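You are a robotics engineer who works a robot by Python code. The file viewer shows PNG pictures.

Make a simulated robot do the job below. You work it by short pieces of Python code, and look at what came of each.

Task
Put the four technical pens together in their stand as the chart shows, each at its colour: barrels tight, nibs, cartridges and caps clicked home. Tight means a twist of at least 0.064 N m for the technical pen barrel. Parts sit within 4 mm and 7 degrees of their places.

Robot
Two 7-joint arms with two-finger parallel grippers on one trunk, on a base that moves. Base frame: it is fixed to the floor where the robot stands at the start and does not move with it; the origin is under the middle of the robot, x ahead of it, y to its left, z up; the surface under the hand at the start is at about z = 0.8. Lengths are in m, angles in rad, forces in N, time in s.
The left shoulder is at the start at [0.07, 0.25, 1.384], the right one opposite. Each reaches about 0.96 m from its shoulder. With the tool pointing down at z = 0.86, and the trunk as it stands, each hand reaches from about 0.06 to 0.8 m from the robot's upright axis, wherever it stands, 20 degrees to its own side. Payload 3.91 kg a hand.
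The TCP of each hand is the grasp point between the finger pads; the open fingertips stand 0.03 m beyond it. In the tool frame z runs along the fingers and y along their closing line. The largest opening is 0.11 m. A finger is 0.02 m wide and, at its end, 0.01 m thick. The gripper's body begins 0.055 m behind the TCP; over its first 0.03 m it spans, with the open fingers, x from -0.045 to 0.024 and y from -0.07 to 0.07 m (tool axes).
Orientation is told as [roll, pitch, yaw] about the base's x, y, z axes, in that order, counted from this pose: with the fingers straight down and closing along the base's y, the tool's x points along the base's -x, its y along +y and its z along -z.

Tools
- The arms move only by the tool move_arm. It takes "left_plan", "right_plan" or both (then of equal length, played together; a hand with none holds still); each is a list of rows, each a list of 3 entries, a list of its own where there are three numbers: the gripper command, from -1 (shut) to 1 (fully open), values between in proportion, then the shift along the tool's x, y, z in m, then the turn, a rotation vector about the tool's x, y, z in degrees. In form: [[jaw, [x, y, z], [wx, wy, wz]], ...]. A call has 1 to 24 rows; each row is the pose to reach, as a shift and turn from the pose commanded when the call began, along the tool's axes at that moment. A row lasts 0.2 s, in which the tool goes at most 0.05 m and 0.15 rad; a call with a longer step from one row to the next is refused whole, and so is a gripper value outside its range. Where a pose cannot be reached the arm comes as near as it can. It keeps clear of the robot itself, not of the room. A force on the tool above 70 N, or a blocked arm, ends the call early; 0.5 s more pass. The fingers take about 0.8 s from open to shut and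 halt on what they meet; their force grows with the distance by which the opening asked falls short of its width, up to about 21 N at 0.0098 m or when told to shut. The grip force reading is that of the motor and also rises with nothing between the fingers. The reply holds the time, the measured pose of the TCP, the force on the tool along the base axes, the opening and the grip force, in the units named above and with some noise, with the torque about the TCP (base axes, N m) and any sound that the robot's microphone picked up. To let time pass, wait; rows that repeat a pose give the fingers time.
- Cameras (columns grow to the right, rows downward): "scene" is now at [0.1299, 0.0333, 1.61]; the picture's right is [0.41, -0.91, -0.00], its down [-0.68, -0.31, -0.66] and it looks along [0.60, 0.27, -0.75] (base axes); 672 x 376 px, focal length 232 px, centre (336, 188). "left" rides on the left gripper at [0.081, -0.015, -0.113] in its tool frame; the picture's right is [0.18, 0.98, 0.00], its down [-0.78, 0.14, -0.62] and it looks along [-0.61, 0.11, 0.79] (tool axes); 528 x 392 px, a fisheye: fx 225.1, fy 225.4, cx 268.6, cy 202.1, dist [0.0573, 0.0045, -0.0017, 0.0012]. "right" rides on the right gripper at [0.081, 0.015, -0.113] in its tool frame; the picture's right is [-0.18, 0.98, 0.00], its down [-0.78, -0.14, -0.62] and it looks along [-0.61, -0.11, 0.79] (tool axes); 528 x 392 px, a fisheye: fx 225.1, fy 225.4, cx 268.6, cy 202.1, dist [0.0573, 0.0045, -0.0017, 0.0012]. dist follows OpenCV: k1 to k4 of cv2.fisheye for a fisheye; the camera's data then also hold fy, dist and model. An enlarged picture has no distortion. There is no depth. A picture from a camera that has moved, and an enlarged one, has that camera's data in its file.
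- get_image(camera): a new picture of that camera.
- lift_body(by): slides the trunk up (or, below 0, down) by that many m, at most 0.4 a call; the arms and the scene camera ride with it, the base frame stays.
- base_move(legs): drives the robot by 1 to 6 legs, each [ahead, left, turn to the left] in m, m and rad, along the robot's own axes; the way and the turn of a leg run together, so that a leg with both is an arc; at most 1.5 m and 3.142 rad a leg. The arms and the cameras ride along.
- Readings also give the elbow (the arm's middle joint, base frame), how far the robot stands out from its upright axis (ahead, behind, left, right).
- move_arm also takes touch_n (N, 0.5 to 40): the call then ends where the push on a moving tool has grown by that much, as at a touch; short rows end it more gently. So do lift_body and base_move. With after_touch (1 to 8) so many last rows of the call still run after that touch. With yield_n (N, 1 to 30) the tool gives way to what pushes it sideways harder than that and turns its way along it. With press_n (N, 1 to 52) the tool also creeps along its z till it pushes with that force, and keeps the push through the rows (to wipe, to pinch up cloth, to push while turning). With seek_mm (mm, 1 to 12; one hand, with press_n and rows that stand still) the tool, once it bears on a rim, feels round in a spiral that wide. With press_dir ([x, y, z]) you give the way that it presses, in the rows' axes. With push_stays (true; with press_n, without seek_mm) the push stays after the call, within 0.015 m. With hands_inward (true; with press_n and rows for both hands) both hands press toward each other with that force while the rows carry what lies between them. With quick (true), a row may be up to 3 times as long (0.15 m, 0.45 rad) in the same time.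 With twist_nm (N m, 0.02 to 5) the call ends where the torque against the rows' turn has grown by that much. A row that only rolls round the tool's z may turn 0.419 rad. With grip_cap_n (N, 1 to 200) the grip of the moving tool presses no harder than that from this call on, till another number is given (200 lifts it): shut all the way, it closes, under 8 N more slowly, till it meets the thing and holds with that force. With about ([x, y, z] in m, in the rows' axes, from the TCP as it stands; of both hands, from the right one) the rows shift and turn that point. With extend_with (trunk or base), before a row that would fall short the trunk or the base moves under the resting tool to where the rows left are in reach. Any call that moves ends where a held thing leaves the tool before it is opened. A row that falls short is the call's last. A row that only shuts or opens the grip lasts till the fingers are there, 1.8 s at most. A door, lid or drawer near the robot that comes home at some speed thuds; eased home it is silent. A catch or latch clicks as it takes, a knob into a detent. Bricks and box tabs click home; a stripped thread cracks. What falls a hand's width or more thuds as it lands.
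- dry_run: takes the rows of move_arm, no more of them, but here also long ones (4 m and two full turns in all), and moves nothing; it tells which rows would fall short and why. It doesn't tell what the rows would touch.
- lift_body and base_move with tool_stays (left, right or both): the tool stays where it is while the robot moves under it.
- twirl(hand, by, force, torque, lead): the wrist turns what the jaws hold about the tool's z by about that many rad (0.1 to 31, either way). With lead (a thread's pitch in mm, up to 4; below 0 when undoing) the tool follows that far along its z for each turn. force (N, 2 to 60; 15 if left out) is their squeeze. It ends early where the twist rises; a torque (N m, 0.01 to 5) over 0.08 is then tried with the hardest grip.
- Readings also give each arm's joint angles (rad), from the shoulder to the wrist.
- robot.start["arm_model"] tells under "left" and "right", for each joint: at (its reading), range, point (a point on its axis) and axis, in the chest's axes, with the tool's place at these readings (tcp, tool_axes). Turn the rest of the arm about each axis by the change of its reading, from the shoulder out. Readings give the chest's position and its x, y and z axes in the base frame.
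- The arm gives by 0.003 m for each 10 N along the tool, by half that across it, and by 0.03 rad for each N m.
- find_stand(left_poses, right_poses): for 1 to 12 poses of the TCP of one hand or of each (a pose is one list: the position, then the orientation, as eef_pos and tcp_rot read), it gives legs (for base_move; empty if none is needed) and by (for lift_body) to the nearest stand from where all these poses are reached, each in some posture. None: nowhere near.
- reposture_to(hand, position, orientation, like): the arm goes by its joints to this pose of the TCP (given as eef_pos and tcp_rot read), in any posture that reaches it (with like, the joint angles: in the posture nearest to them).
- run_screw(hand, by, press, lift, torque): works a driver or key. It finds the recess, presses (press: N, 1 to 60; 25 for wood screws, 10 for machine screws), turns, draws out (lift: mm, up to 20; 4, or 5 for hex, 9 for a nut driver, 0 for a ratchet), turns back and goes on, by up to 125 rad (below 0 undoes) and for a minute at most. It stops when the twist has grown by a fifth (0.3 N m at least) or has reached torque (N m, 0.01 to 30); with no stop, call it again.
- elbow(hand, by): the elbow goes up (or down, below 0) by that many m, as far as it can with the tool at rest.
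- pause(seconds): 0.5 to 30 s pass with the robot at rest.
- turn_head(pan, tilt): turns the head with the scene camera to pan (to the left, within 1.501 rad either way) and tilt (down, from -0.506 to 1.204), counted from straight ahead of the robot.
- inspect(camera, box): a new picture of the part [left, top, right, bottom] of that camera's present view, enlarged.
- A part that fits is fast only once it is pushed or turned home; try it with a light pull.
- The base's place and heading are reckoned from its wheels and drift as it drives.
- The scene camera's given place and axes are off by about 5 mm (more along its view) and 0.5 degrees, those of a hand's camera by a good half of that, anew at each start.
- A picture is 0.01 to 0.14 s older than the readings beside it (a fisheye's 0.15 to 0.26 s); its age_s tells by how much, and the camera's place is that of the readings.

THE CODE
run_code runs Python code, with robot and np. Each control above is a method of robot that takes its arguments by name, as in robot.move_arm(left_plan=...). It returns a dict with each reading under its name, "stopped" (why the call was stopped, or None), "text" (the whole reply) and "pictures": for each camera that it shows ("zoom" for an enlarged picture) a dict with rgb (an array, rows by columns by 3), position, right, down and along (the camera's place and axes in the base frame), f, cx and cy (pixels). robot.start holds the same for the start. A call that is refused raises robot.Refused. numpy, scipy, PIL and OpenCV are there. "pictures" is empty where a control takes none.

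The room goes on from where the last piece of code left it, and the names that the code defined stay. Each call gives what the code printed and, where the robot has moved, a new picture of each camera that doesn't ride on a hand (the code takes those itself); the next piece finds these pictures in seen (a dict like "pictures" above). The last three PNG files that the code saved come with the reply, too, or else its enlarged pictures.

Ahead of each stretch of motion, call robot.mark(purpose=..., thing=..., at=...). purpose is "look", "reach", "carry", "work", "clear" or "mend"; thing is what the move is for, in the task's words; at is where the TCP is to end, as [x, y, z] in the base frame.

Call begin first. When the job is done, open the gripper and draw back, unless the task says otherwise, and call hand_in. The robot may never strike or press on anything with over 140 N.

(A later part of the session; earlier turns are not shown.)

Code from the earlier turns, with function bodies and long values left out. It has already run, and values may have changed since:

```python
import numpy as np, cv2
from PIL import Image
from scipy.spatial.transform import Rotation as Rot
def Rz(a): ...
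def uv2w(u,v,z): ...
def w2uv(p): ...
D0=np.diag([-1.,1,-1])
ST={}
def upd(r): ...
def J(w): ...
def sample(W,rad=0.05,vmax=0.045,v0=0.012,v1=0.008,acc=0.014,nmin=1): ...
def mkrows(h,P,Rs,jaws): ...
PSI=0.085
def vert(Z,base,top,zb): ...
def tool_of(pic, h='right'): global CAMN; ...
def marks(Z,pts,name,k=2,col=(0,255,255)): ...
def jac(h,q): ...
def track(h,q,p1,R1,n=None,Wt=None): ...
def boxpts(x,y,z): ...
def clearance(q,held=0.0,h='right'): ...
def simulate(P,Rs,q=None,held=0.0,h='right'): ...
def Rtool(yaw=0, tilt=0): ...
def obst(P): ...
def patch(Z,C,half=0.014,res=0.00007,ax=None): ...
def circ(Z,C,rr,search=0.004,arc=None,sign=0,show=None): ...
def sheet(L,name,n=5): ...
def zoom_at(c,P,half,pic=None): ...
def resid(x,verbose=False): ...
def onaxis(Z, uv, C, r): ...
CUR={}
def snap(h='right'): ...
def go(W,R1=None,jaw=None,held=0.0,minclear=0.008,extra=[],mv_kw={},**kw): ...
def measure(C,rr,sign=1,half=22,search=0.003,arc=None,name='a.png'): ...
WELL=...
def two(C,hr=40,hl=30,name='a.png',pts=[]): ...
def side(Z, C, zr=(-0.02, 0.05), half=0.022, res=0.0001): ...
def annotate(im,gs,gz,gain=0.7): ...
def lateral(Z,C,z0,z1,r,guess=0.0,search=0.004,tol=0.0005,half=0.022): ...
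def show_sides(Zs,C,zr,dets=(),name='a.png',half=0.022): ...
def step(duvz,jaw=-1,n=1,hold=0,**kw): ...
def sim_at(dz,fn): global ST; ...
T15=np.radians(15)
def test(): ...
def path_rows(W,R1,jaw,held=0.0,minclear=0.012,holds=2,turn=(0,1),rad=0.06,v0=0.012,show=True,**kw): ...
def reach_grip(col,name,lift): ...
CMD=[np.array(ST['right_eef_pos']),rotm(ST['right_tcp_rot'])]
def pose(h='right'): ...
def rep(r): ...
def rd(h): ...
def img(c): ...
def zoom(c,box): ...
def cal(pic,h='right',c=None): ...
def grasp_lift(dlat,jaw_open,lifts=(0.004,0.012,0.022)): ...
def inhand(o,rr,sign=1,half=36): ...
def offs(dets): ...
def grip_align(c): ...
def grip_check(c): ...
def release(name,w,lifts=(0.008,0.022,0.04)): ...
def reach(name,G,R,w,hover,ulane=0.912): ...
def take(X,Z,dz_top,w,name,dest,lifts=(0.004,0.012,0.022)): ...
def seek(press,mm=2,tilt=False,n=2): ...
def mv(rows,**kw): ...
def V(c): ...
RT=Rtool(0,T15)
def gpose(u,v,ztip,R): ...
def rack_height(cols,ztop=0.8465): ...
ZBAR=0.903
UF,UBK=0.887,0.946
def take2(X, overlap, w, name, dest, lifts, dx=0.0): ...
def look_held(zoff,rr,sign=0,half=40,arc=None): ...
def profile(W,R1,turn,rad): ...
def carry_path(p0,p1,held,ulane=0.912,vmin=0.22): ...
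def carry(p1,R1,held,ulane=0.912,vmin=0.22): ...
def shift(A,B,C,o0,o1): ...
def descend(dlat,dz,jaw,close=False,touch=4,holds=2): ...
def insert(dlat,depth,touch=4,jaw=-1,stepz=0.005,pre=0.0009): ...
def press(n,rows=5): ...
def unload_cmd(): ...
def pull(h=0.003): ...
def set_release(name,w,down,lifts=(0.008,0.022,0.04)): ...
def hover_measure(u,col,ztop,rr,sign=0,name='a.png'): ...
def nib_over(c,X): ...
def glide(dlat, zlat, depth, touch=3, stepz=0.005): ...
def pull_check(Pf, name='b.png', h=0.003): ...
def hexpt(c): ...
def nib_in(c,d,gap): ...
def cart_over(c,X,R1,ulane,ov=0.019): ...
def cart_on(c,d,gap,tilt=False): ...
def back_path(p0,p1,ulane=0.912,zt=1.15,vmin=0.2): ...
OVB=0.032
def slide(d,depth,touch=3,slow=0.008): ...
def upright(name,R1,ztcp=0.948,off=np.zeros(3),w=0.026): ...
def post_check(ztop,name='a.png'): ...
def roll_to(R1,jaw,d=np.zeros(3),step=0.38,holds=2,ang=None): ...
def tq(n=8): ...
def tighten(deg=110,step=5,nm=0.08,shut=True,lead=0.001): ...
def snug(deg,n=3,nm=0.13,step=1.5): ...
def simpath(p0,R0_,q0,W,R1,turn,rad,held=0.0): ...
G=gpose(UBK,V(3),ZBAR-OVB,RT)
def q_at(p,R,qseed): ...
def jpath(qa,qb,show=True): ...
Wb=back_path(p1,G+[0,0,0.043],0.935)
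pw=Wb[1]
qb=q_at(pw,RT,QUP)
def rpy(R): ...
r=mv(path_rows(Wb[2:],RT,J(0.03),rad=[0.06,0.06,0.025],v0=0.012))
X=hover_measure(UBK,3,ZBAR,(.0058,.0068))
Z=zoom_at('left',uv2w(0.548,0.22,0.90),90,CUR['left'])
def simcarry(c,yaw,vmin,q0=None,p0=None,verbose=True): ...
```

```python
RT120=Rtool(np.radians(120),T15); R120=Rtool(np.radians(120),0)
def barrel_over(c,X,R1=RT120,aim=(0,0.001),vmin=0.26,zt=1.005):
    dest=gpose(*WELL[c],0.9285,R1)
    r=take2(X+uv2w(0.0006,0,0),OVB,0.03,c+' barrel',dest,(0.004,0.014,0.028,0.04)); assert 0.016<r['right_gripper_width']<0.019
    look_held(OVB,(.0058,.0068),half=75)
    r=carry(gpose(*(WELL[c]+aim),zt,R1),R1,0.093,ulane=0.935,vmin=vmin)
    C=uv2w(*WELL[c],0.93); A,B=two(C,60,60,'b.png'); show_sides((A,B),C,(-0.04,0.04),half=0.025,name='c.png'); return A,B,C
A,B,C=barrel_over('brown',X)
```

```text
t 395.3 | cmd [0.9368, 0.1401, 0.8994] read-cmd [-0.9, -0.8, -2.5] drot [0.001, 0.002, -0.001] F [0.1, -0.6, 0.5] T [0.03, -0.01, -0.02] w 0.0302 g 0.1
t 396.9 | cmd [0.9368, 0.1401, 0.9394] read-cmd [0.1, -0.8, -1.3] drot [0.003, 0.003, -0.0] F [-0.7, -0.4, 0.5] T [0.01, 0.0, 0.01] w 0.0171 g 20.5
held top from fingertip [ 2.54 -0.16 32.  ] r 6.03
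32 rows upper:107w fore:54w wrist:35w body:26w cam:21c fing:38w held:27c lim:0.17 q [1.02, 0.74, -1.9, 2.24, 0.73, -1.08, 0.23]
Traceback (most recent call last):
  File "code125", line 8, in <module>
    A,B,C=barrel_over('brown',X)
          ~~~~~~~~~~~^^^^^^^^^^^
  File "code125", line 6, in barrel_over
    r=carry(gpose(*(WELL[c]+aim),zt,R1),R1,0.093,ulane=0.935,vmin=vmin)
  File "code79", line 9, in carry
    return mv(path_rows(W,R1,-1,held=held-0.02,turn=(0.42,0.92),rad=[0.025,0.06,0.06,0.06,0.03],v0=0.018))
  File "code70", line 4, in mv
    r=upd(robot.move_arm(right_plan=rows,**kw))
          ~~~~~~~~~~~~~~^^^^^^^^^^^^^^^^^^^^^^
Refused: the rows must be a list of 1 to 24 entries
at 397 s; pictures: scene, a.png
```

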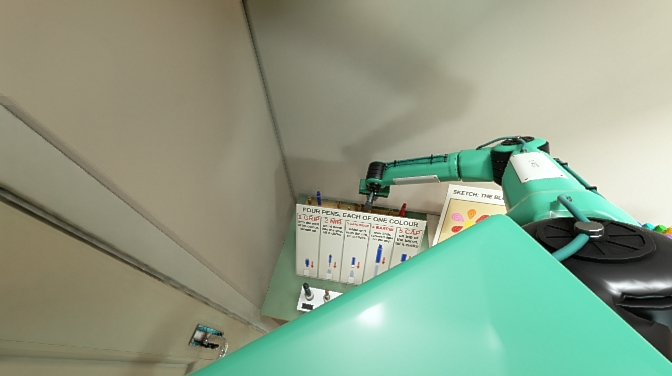

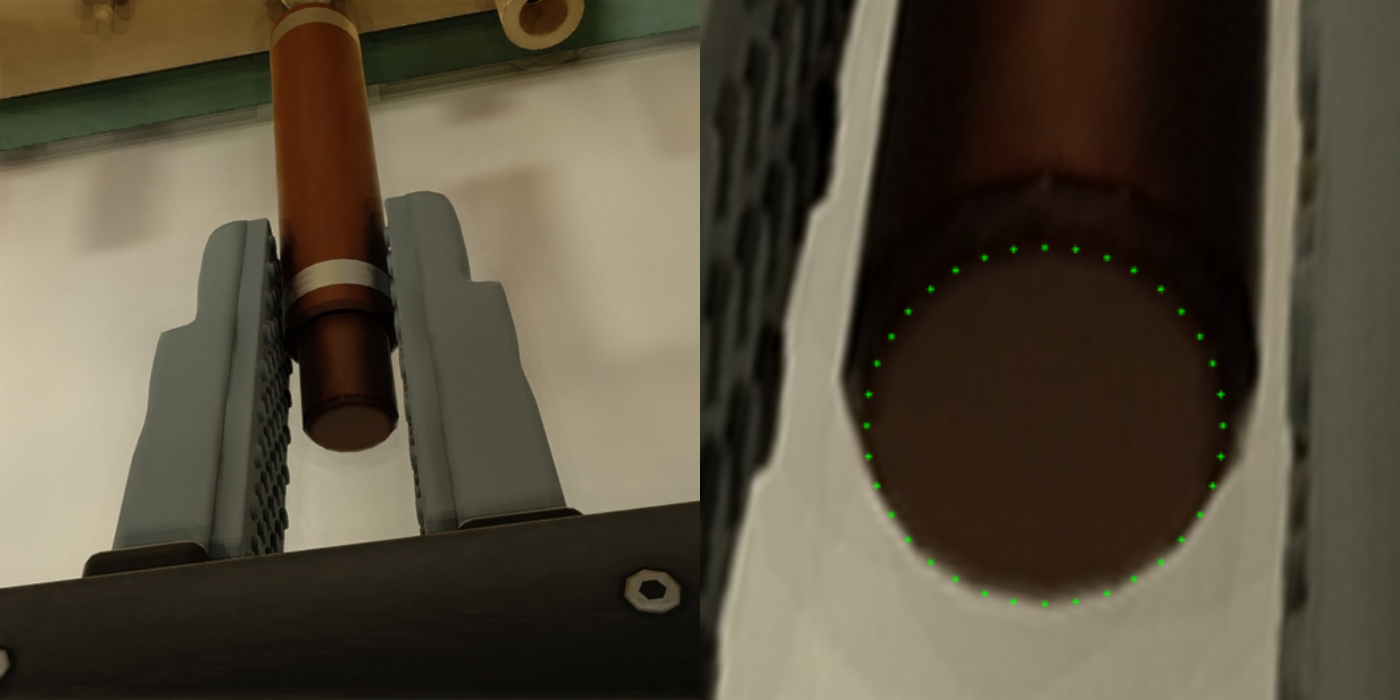

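```python
def carry2(p1,R1,held,ulane=0.935,vmin=0.26,go=True):
    p0,R0_=pose(); W=carry_path(p0,p1,held,ulane,vmin)
    P,f=sample([p0]+W,nmin=22,rad=[0.025,0.06,0.06,0.06,0.03],v0=0.018,v1=0.002,vmax=0.046,acc=0.014); n=len(P)
    rv=Rot.from_matrix(R1@R0_.T).as_rotvec(); k=int(np.ceil(np.linalg.norm(rv)/0.143))+1; w=np.r_[np.zeros(n-k-1),0.5,np.ones(k-2),0.5,0]; g=np.cumsum(w)/w.sum()
    Rs=[Rot.from_rotvec(rv*t).as_matrix()@R0_ for t in g]
    q,s,m=simulate(P,Rs,held=held-0.02); print(n,'rows',s,np.round(q,2).tolist(),'turn starts at',np.round(w2uv(P[n-k-1]),3))
    assert m>0.012 and float(s.split('lim:')[1])>0.03 and n<=22
    rows=mkrows('right',P,Rs,[-1]*n)
    if go: return mv(rows+[rows[-1]]*2)
r=carry2(gpose(*(WELL['brown']+[0,0.001]),1.003,RT120),RT120,0.093)
C=uv2w(*WELL['brown'],0.93); A,B=two(C,60,60,'b.png'); show_sides((A,B),C,(-0.04,0.04),half=0.025,name='c.png')
```

```text
22 rows upper:107w fore:54w wrist:36w body:26w cam:21c fing:38w held:28c lim:0.16 [1.04, 0.73, -1.92, 2.24, 0.73, -1.06, 0.24] turn starts at [0.913 0.161 1.11 ]
t 401.8 | cmd [0.5519, 0.2438, 1.032] read-cmd [-0.7, 0.2, 0.9] drot [-0.003, 0.001, -0.003] F [-0.4, -0.5, 0.3] T [-0.01, 0.01, -0.01] w 0.0171 g 20.9
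at 402 s; pictures: scene, b.png, c.png
```

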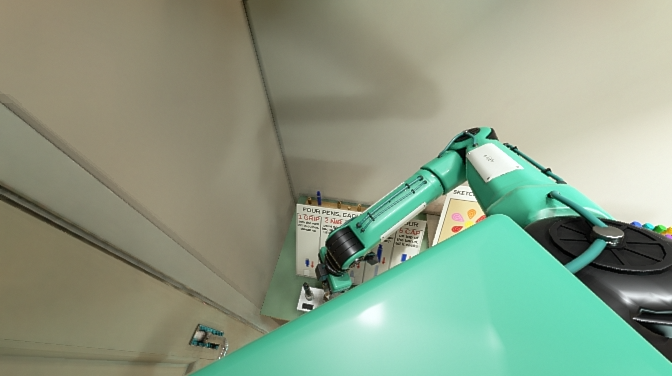

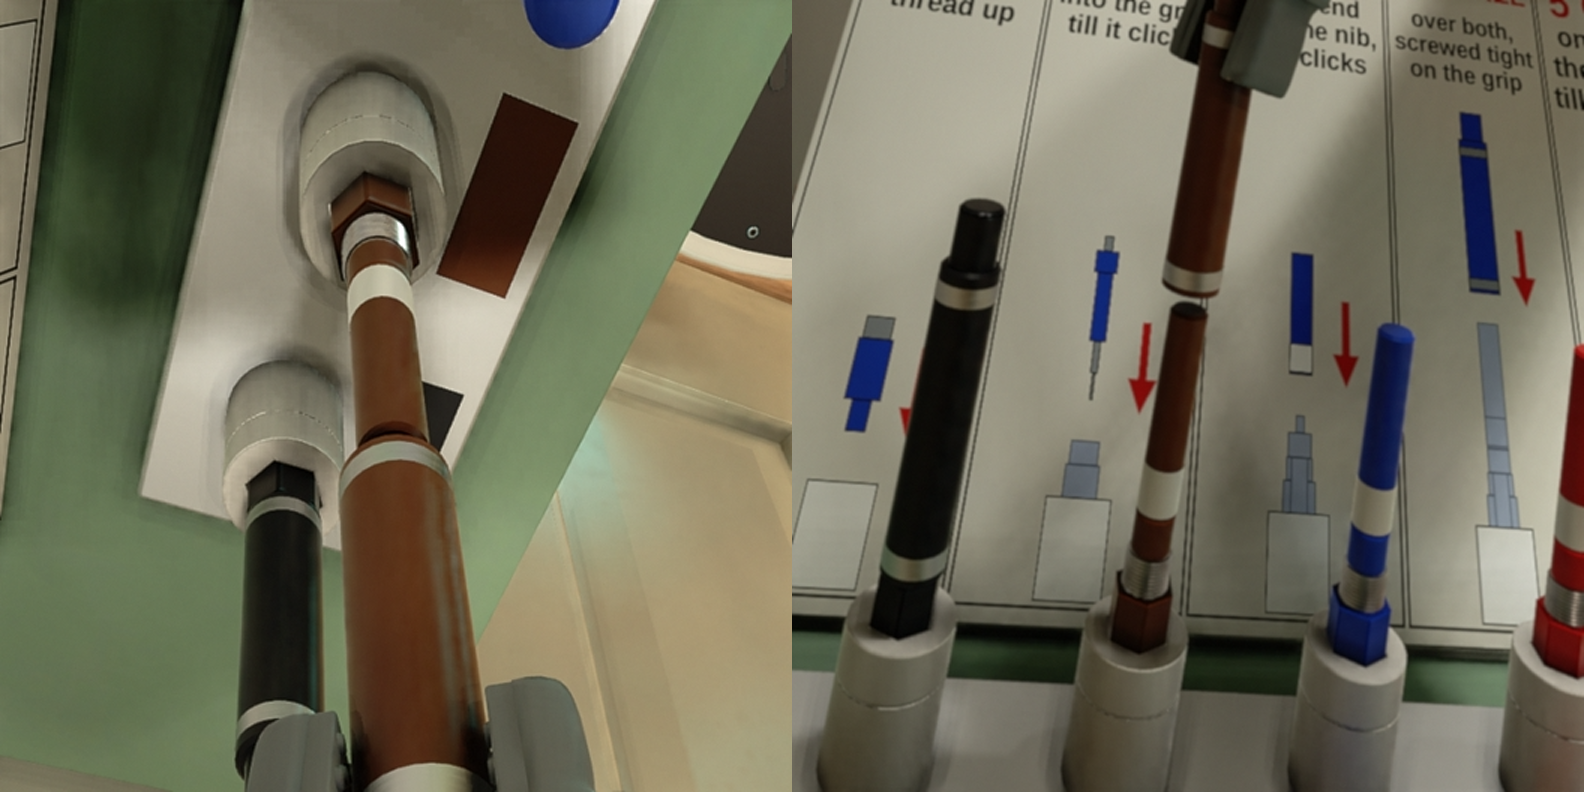

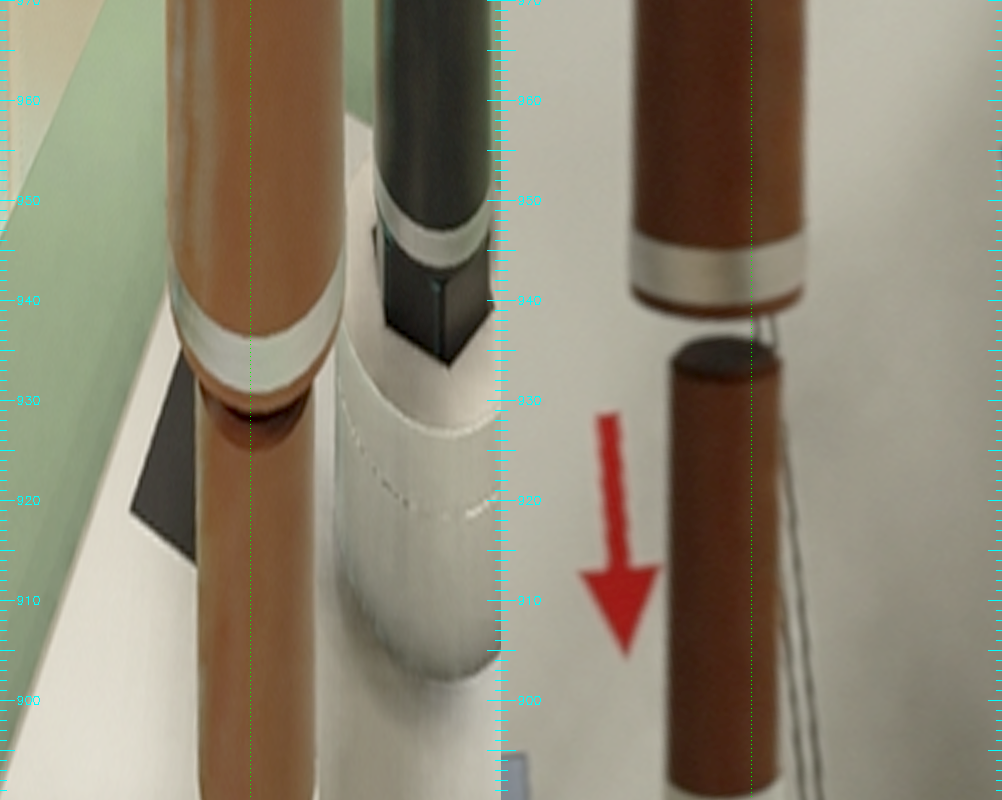

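```python
def slide2(d,gap,touch=2.5,over=0.003):
    p,R=pose(); z1=gap+0.003; z2=gap+0.0595; z3=gap+0.070+over
    zs=list(np.linspace(0,z1,int(np.ceil(z1/0.0022))+1)[1:])+list(np.linspace(z1,z2,13)[1:])+list(np.linspace(z2,z3,7)[1:])
    P=[p+np.r_[d[:2],0]*min(1,z/max(0.002,gap-0.002))-[0,0,z] for z in zs]
    z0=ST['right_eef_pos'][2]; r=mv(mkrows('right',P,[R]*len(P),[-1]*len(P)),touch_n=touch); went=z0-r['right_eef_pos'][2]; print('went',round(went*1e3,1),'expected',round((gap+0.070)*1e3,1)); return r,went
d=shift(A,B,C,0.2,-0.75)*0.8
r,went=slide2(d,0.0065)
C=uv2w(*WELL['brown'],0.875); A,B=two(C,45,45,'b.png'); show_sides((A,B),C,(-0.03,0.04),half=0.025,name='c.png')
```

```text
shift [ 0.14 -0.79  0.  ]
t 406.6 | cmd [0.552, 0.2431, 0.9603] read-cmd [0.2, 2.5, 0.9] drot [-0.004, -0.001, -0.003] F [0.2, -0.3, -0.2] T [0.0, 0.01, 0.01] w 0.0171 g 20.8
   >> stopped in row 21 (right hand): the force on the tool changed by as much as was asked; the commanded pose now lies on the row's line, as far along as the tool got
went 71.7 expected 76.5
at 407 s; pictures: scene, b.png, c.png
```

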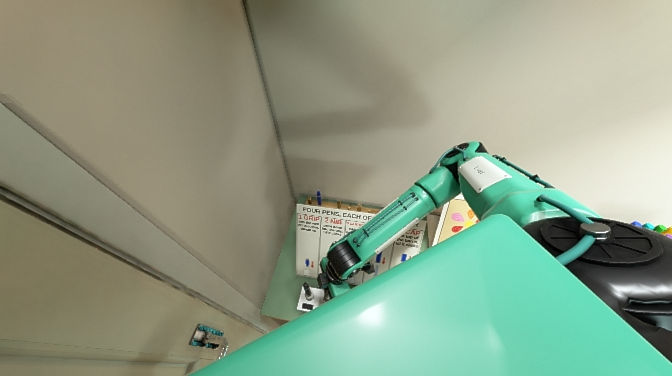

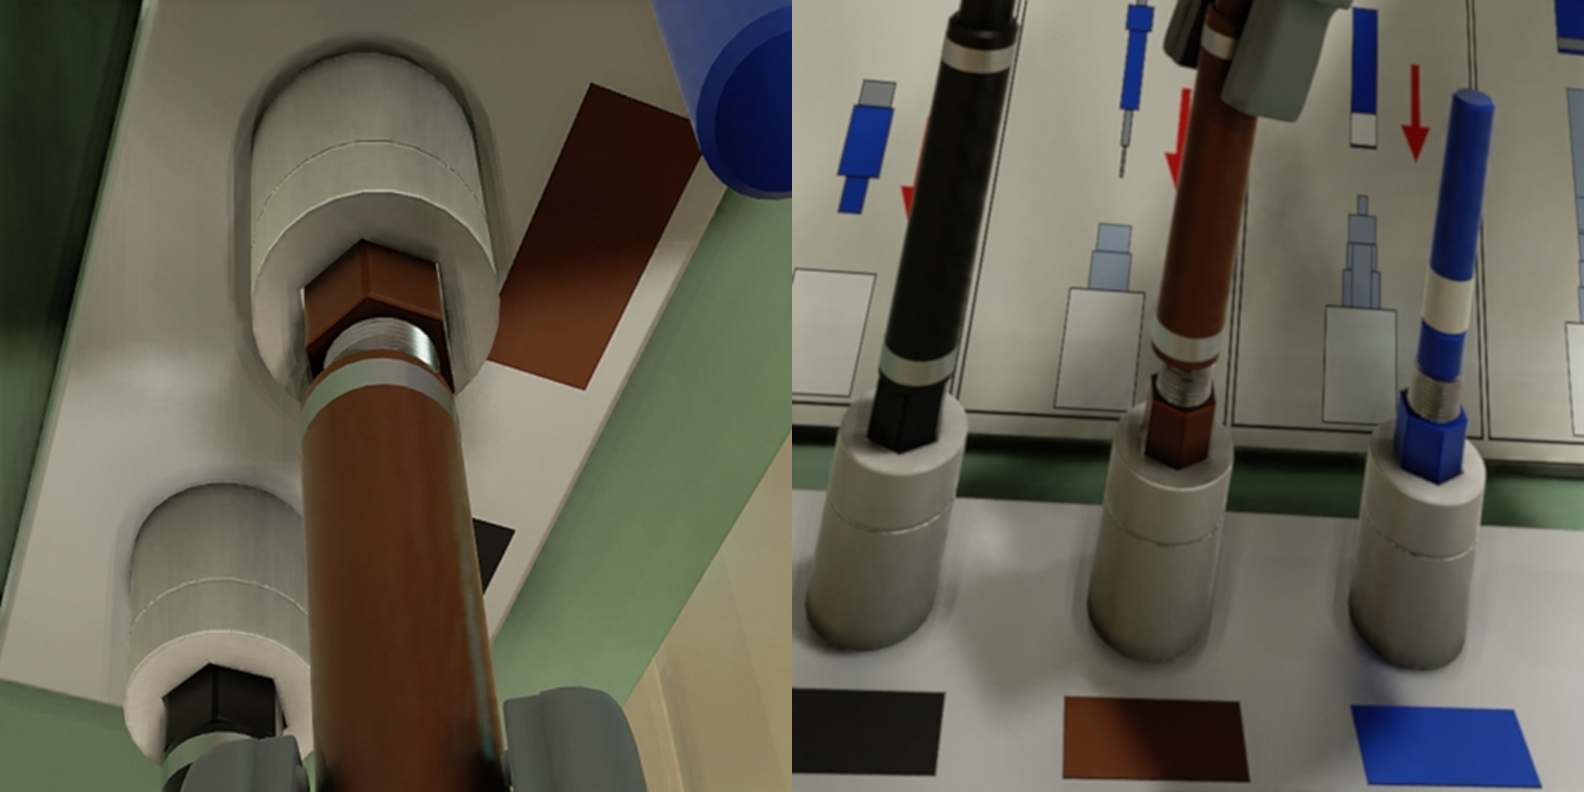

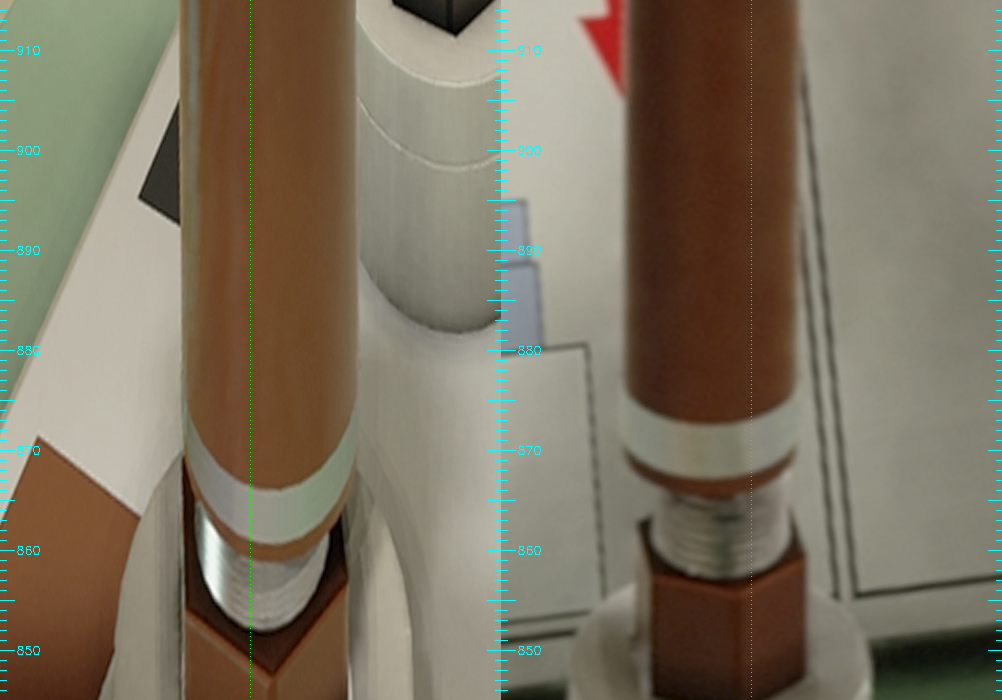

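```python
d=shift(A,B,C,0.8,-1.05)
r=insert(d,0.009,touch=3,stepz=0.0013,pre=0.0)
A,B=two(C,45,45,'b.png'); show_sides((A,B),C,(-0.03,0.04),half=0.025,name='c.png')
```

```text
shift [-0.42 -0.99  0.  ]
t 409.0 | cmd [0.5516, 0.2422, 0.9548] read-cmd [-0.3, 1.4, 0.9] drot [-0.003, -0.002, -0.003] F [0.2, 0.0, -0.8] T [0.0, -0.03, 0.05] w 0.0171 g 21.6
   >> stopped in row 10 (right hand): the force on the tool changed by as much as was asked; the commanded pose now lies on the row's line, as far along as the tool got
at 409 s; pictures: scene, b.png, c.png
```

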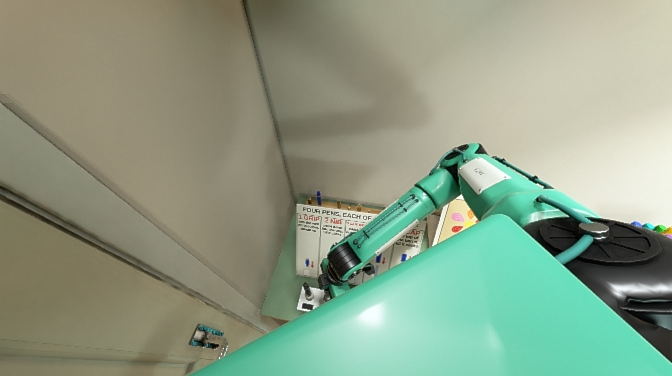

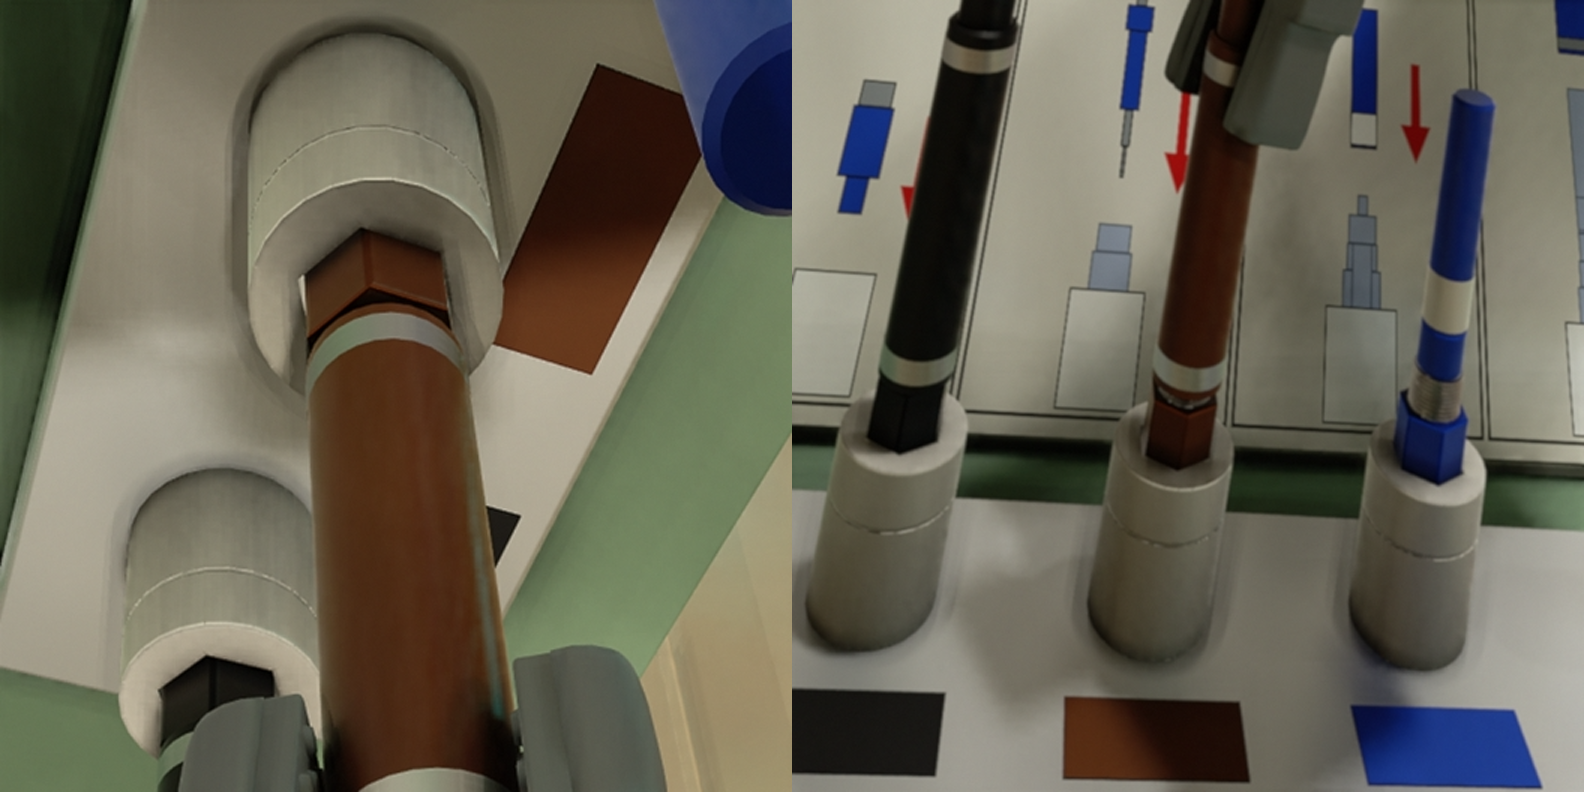

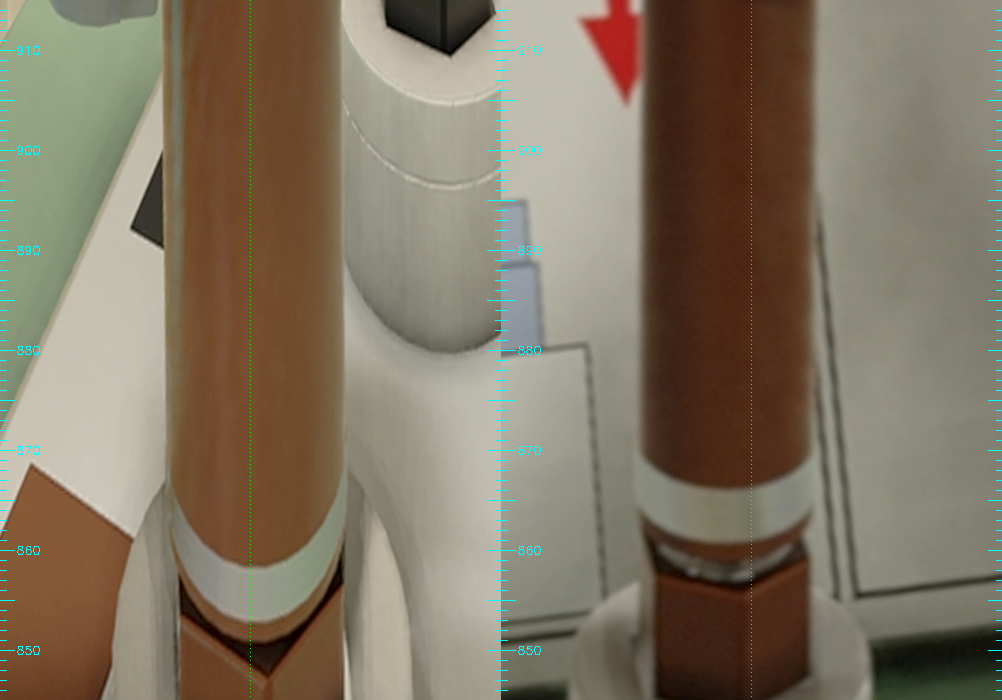

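```python
def upright2(c,R1,aim=(0.0004,-0.0005),ztcp=0.946):
    p,R=pose(); tip=p+0.03*R[:,2]; off=uv2w(*(WELL[c]+aim),tip[2])-tip; print('off',np.round(w2uv(off)*1e3,1))
    r=upright(c+' barrel',R1,ztcp,off,0.027); return post_check(0.959)
o=upright2('brown',R120)
```

```text
off [0.7 0.1 0. ]
upper:134w fore:114c wrist:126c body:88c cam:102c fing:94c held:118c lim:0.45
t 410.8 | cmd [0.5484, 0.249, 0.946] read-cmd [0.1, 0.0, 0.1] drot [0.003, 0.003, -0.004] F [0.0, 0.7, 0.3] T [-0.02, -0.04, 0.0] w 0.0274 g 0.1
post top from tool axis [-0.63 -0.3   0.  ] tool xy [-0.05  0.7 ] r 6.89
at 411 s; pictures: scene, a.png
```

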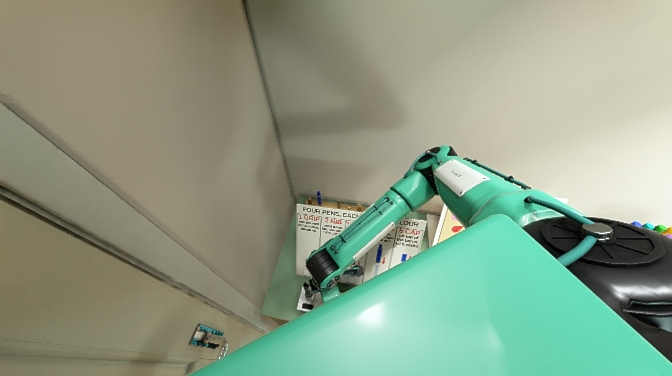

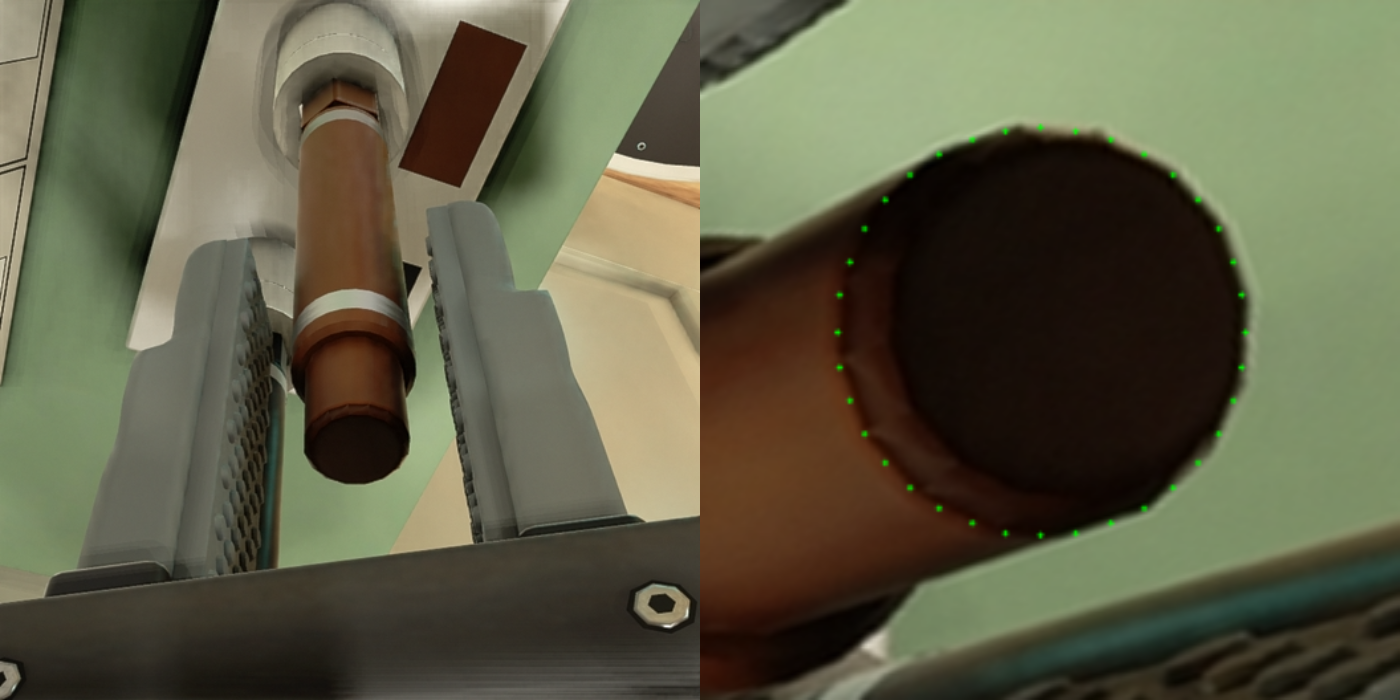

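```python
def yaw_now(): 
    R=rd('right')[1]; return (np.degrees(Rot.from_matrix(R@D0.T).as_euler('xyz')[2]-PSI)+120)%360-120
def ramp(deg,step):
    n=int(np.ceil(abs(deg)/step))+1; w=np.r_[0.5,np.ones(n-2),0.5]; return deg*np.cumsum(w)/w.sum()
def chk(angs):
    p,R=pose(); q,s,m=simulate([p]*len(angs),[R@Rot.from_rotvec([0,0,np.radians(a)]).as_matrix() for a in angs]); assert m>0.03 and float(s.split('lim:')[1])>0.2,(s,q)
def stroke(deg,step=22,nm=0.1,lead=0.0012):
    a=ramp(deg,step); chk(a); y0=yaw_now()
    r=mv([[-1,[0,0,0],[0,0,0]]]+[[-1,[0,0,lead*x/360],[0,0,float(x)]] for x in a],twist_nm=nm); TOT[0]+=y0-yaw_now(); print('   total',round(TOT[0])); return r
def back(deg,w=0.027):
    a=ramp(-deg,23.5); chk(a)
    return mv([[J(w),[0,0,0],[0,0,0]]]+[[J(w),[0,0,0],[0,0,float(x)]] for x in a])
def gap_pic(c):
    snap('left'); return zoom_at('left',uv2w(*WELL[c],0.862),14,CUR['left'])['rgb'][::-1,::-1]
TOT=[0.0]; GP=[gap_pic('brown')]
r=stroke(155)
if not r['stopped']:
    back(190); r=stroke(190)
GP.append(gap_pic('brown')); Image.fromarray(np.hstack(GP)).save('b.png'); print(yaw_now(),ST['right_joint angles'])
```

```text
t 413.4 | cmd [0.5484, 0.249, 0.9455] read-cmd [-0.4, 0.2, 0.5] drot [-0.004, -0.003, -0.005] F [0.1, 0.9, 2.9] T [-0.03, -0.02, 0.01] w 0.0175 g 20.7
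   total 155
t 416.3 | cmd [0.5484, 0.249, 0.9455] read-cmd [0.8, 0.3, 0.1] drot [-0.001, 0.0, 0.001] F [-0.5, 0.9, -0.1] T [0.0, 0.02, 0.0] w 0.0275 g 0.0
t 419.1 | cmd [0.5484, 0.249, 0.9448] read-cmd [1.2, 0.5, 1.1] drot [-0.005, -0.004, -0.001] F [0.6, 0.0, 0.7] T [-0.07, -0.03, -0.01] w 0.0172 g 20.8
   total 345
-35.06501706200639 [0.377, 0.56, -1.302, 1.988, 0.506, -1.548, 2.539]
at 419 s; pictures: scene, b.png
```

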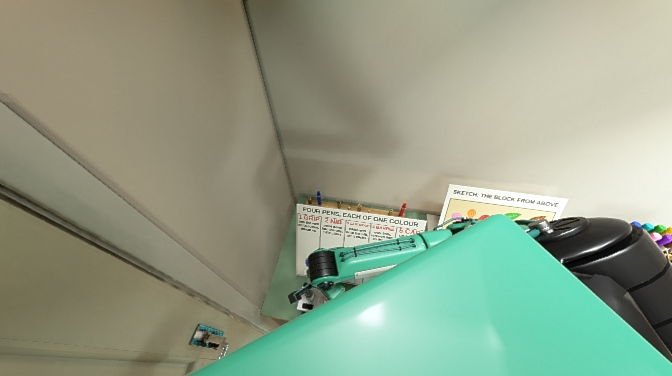

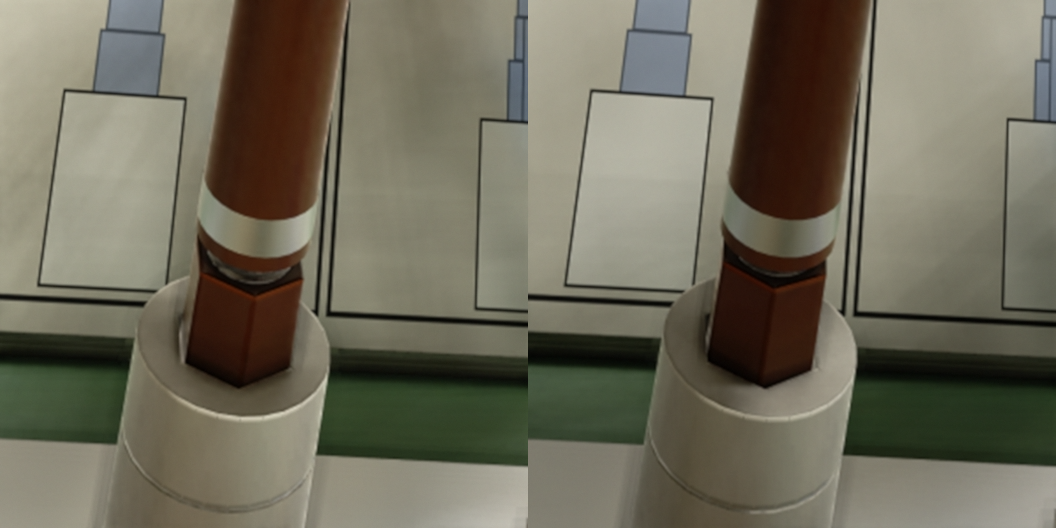

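```python
for k in range(3):
    back(190); r=stroke(190)
    if r['stopped']: break
GP.append(gap_pic('brown')); Image.fromarray(np.hstack(GP)).save('b.png'); print(yaw_now(),ST['right_joint angles'])
```

```text
t 422.2 | cmd [0.5484, 0.249, 0.9448] read-cmd [1.1, 0.4, 0.4] drot [-0.0, -0.003, -0.0] F [-0.6, 0.2, 0.0] T [0.01, 0.01, 0.03] w 0.0268 g 0.0
t 425.0 | cmd [0.5484, 0.249, 0.9442] read-cmd [-0.1, 1.1, 0.1] drot [-0.001, -0.002, -0.001] F [0.2, 0.9, -0.2] T [0.11, 0.05, 0.04] w 0.0169 g 20.6
   total 535
t 427.8 | cmd [0.5484, 0.249, 0.9442] read-cmd [-0.6, 1.1, 0.5] drot [0.003, 0.004, 0.003] F [-0.4, -1.0, 0.3] T [0.03, 0.01, -0.01] w 0.0268 g 0.0
t 430.7 | cmd [0.5484, 0.249, 0.9436] read-cmd [-0.2, 1.3, 0.3] drot [-0.004, -0.001, -0.003] F [0.5, 0.0, 0.6] T [-0.05, 0.03, 0.02] w 0.0173 g 20.4
   total 726
t 433.5 | cmd [0.5484, 0.249, 0.9436] read-cmd [-1.1, -1.7, -0.1] drot [-0.001, -0.002, 0.004] F [-0.4, -0.3, -0.6] T [0.0, -0.02, 0.0] w 0.0271 g 0.1
t 436.4 | cmd [0.5484, 0.249, 0.9429] read-cmd [0.3, -0.2, -0.1] drot [-0.003, 0.002, -0.004] F [1.2, -0.4, 1.6] T [-0.01, -0.03, 0.05] w 0.0175 g 21.1
   total 916
-35.236904400545626 [0.374, 0.562, -1.302, 1.981, 0.506, -1.538, 2.538]
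at 436 s; pictures: scene, b.png
```

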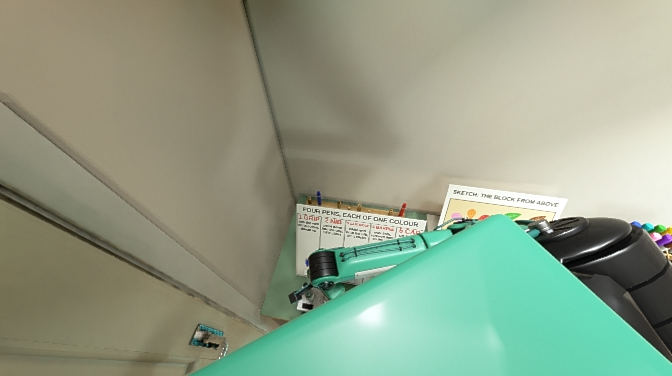

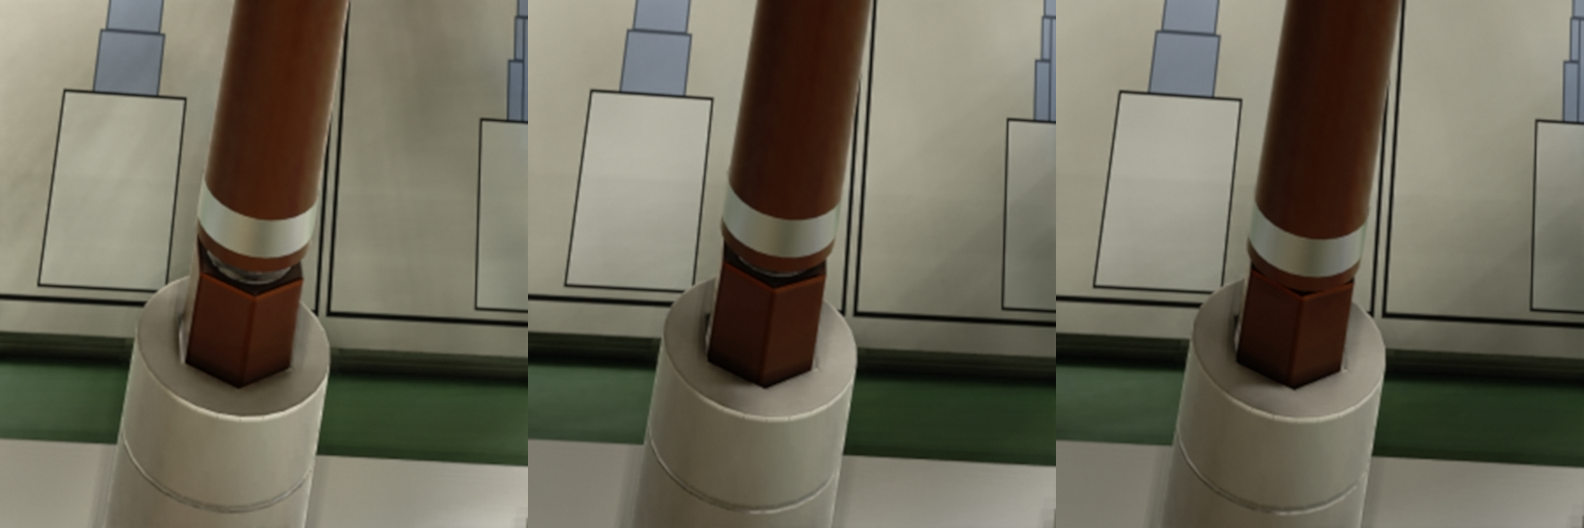

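```python
def last_stroke(fast=11,nm=0.09):
    a=np.cumsum([10.]*fast+[6.5]*(23-fast)); chk(a); y0=yaw_now()
    r=mv([[-1,[0,0,0],[0,0,0]]]+[[-1,[0,0,0.001*x/360],[0,0,float(x)]] for x in a],twist_nm=nm); TOT[0]+=y0-yaw_now(); print('   total',round(TOT[0]),'yaw',round(yaw_now())); return r
back(190); r=last_stroke()
GP.append(gap_pic('brown')); Image.fromarray(np.hstack(GP[-2:])).save('b.png')
```

```text
t 439.4 | cmd [0.5484, 0.249, 0.9429] read-cmd [0.4, -0.1, 0.4] drot [-0.0, 0.0, 0.001] F [0.7, 0.8, 0.7] T [0.0, -0.01, 0.04] w 0.0274 g 0.1
t 444.6 | cmd [0.549, 0.2502, 0.9434] read-cmd [0.0, 0.0, 0.0] drot [0.0, 0.0, 0.0] F [0.6, 0.3, -0.1] T [0.0, -0.07, -0.01] w 0.0172 g 21.7
   >> stopped in row 22 (right hand): the torque grew by the amount asked; the commanded pose is now the measured one
   total 1083 yaw -12
at 445 s; pictures: scene, b.png
```

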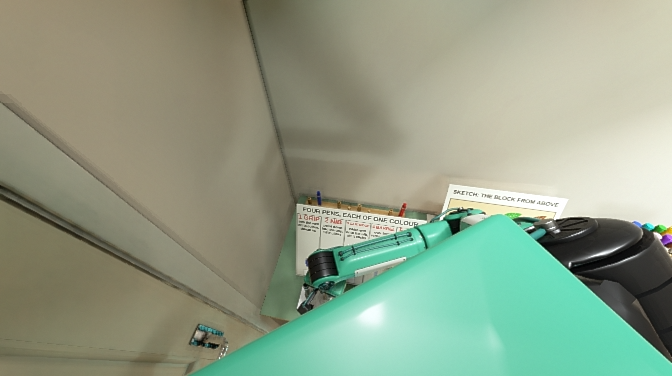

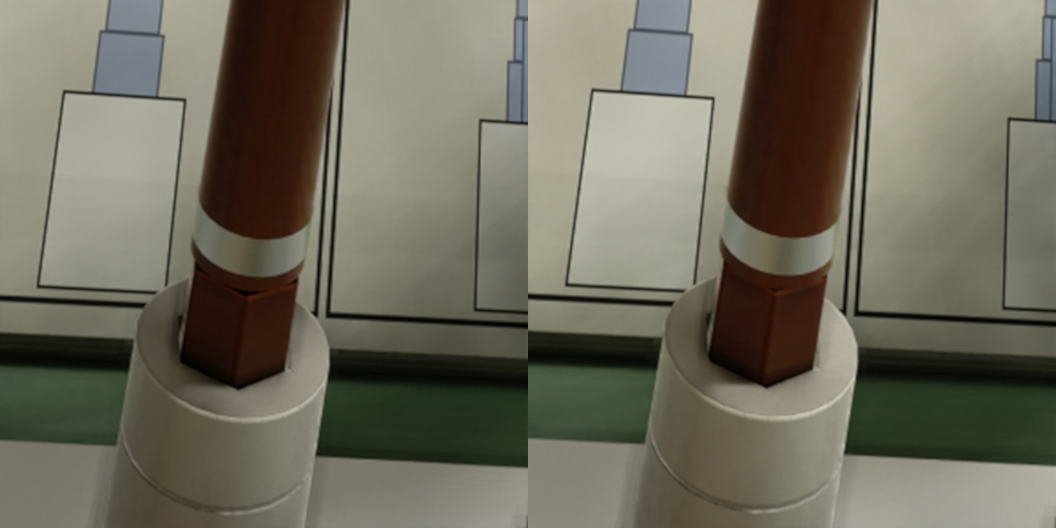

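```python
snug(10,n=3,nm=0.16,step=2)
```

```text
t 446.4 | cmd [0.549, 0.2502, 0.9434] read-cmd [-0.9, -0.5, -1.2] drot [0.006, -0.0, 0.01] F [0.1, 1.8, 0.4] T [0.1, -0.04, 0.15] w 0.0172 g 20.9
turned 10.0 Tz [0.15, 0.1, 0.12, 0.1] mean 0.118 [-0.22, 0.98, -0.38]
at 448 s; pictures: scene
```

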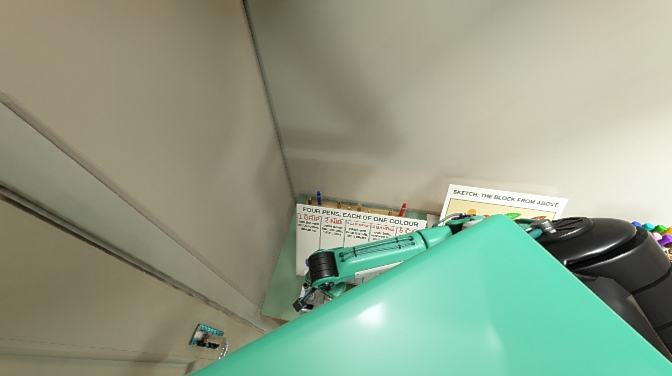

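```python
G=gpose(UBK,V(8),ZBAR-OVB,RT)
p,R=pose(); p1=p+[0,0,0.05]; q1=simulate([p1],[R])[0]
q,s,m=simpath(p1,R,q1,back_path(p1,G+[0,0,0.043],0.935),RT,(0.08,0.55),[0.025,0.06,0.06,0.06,0.025]); print(np.round(q1,2),np.round(q,2),s)
assert m>0.012 and float(s.split('lim:')[1])>0.05
r=release('brown barrel',0.03,lifts=(0.008,0.027,0.05))
r=reach('blue barrel',G,RT,0.03,0.043,ulane=0.935)
X=hover_measure(UBK,8,ZBAR,(.0058,.0068))
```

```text
[ 0.45  0.58 -1.31  2.1   0.58 -1.64  2.38] [ 0.87  0.4  -1.25  1.03  0.73 -1.19  1.34] upper:83c fore:54w wrist:35w body:26w cam:19c fing:38w held:42w lim:0.17
t 449.4 | cmd [0.549, 0.2502, 0.9934] read-cmd [-0.4, -1.1, -0.6] drot [0.003, -0.003, 0.003] F [-0.3, -0.5, 0.7] T [-0.03, -0.01, 0.02] w 0.0303 g 0.0
17 rows upper:83c fore:53w wrist:35w body:25w cam:20c fing:37w held:41w lim:0.18 q [0.87, 0.4, -1.25, 1.03, 0.74, -1.19, 1.34]
t 453.2 | cmd [0.9382, 0.3683, 0.943] read-cmd [-0.2, -1.5, -0.9] drot [-0.001, -0.002, -0.002] F [-0.1, -0.6, -0.6] T [0.02, -0.01, -0.01] w 0.0303 g 0.2
[[0.8865, 0.2757, 0.8463], [0.8866, 0.4147, 0.8463]] scale 0.9963 -> rack is higher than assumed by -0.68 mm
top [0.944  0.3684 0.9023] r 6.94 score 0.97 from fingertip [ -1.9   1.7 -10.8]
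at 453 s; pictures: scene, a.png
```

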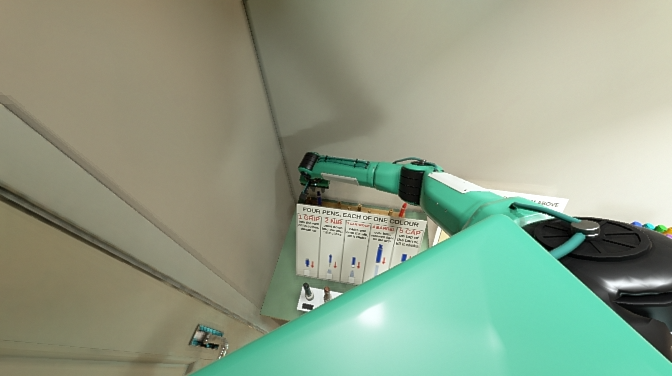

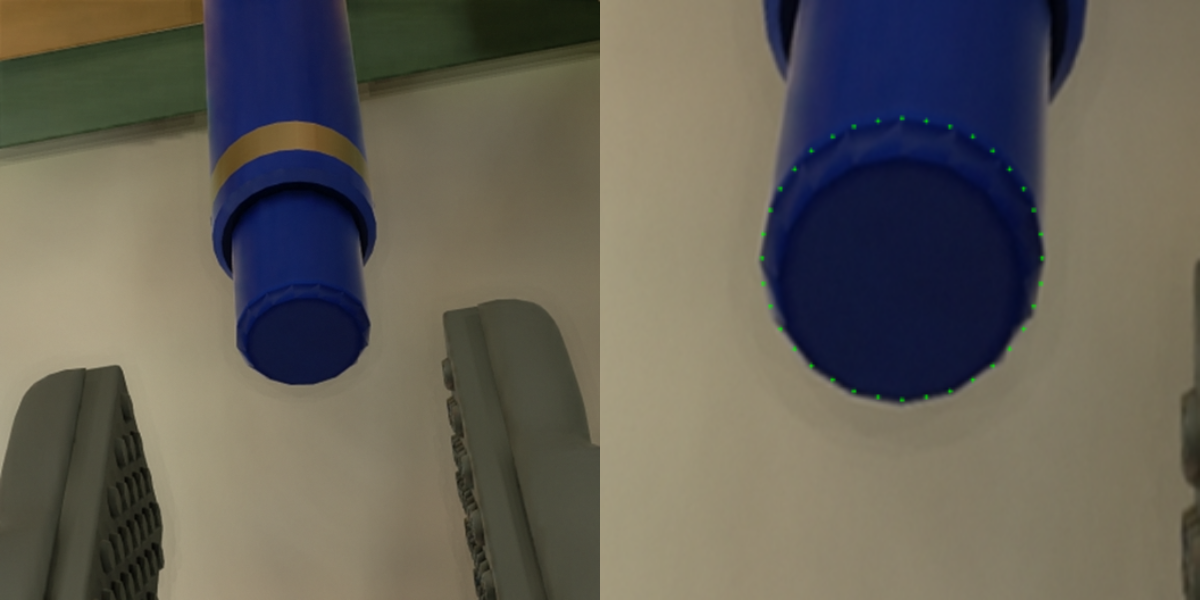

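```python
def precheck(c,R1,vmin=0.26,zt=1.002):
    p,R=pose(); q,s,m=simulate([p-[0,0,0.02],p-[0,0,0.045]],[R,R]); print('descent',s); assert m>0.012
    carry2(gpose(*WELL[c],zt,R1),R1,0.093,vmin=vmin,go=False)
def barrel_over(c,X,R1=RT120,aim=(0,0.0),vmin=0.26,zt=1.002):
    precheck(c,R1,vmin,zt)
    dest=gpose(*WELL[c],0.9285,R1)
    r=take2(X+uv2w(0.0006,0,0),OVB,0.03,c+' barrel',dest,(0.004,0.014,0.028,0.04)); assert 0.016<r['right_gripper_width']<0.019
    look_held(OVB,(.0058,.0068),half=75)
    r=carry2(gpose(*(WELL[c]+aim),zt,R1),R1,0.093,vmin=vmin)
    C=uv2w(*WELL[c],0.93); A,B=two(C,60,60,'b.png'); show_sides((A,B),C,(-0.04,0.04),half=0.025,name='c.png'); return A,B,C
A,B,C=barrel_over('blue',X,zt=1.004)
```

```text
descent upper:97c fore:42c wrist:34w body:24w cam:34c fing:36w held:40w lim:0.73
22 rows upper:113c fore:53w wrist:35w body:25w cam:22c fing:37w held:27c lim:0.06 [0.73, 0.95, -1.68, 2.35, 0.64, -1.13, 0.05] turn starts at [0.909 0.347 1.115]
t 456.4 | cmd [0.9369, 0.37, 0.9002] read-cmd [0.9, -1.1, 0.4] drot [-0.001, -0.002, -0.002] F [0.7, 0.2, 0.6] T [-0.01, -0.02, -0.02] w 0.0303 g 0.0
t 457.9 | cmd [0.9369, 0.37, 0.9402] read-cmd [0.5, -2.0, 0.3] drot [-0.001, -0.0, -0.002] F [0.2, 0.1, 0.2] T [0.03, 0.01, 0.02] w 0.0171 g 20.9
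held top from fingertip [-3.02 -0.09 32.  ] r 6.84
22 rows upper:114c fore:54w wrist:35w body:26w cam:21c fing:37w held:29c lim:0.06 [0.73, 0.96, -1.68, 2.35, 0.64, -1.13, 0.05] turn starts at [0.91  0.349 1.113]
t 463.4 | cmd [0.5519, 0.1768, 1.033] read-cmd [-0.6, -1.0, -0.3] drot [0.002, 0.003, 0.0] F [0.8, 0.5, -0.3] T [-0.03, -0.01, 0.0] w 0.0169 g 21.1
at 463 s; pictures: scene, a.png, b.png, c.png
```

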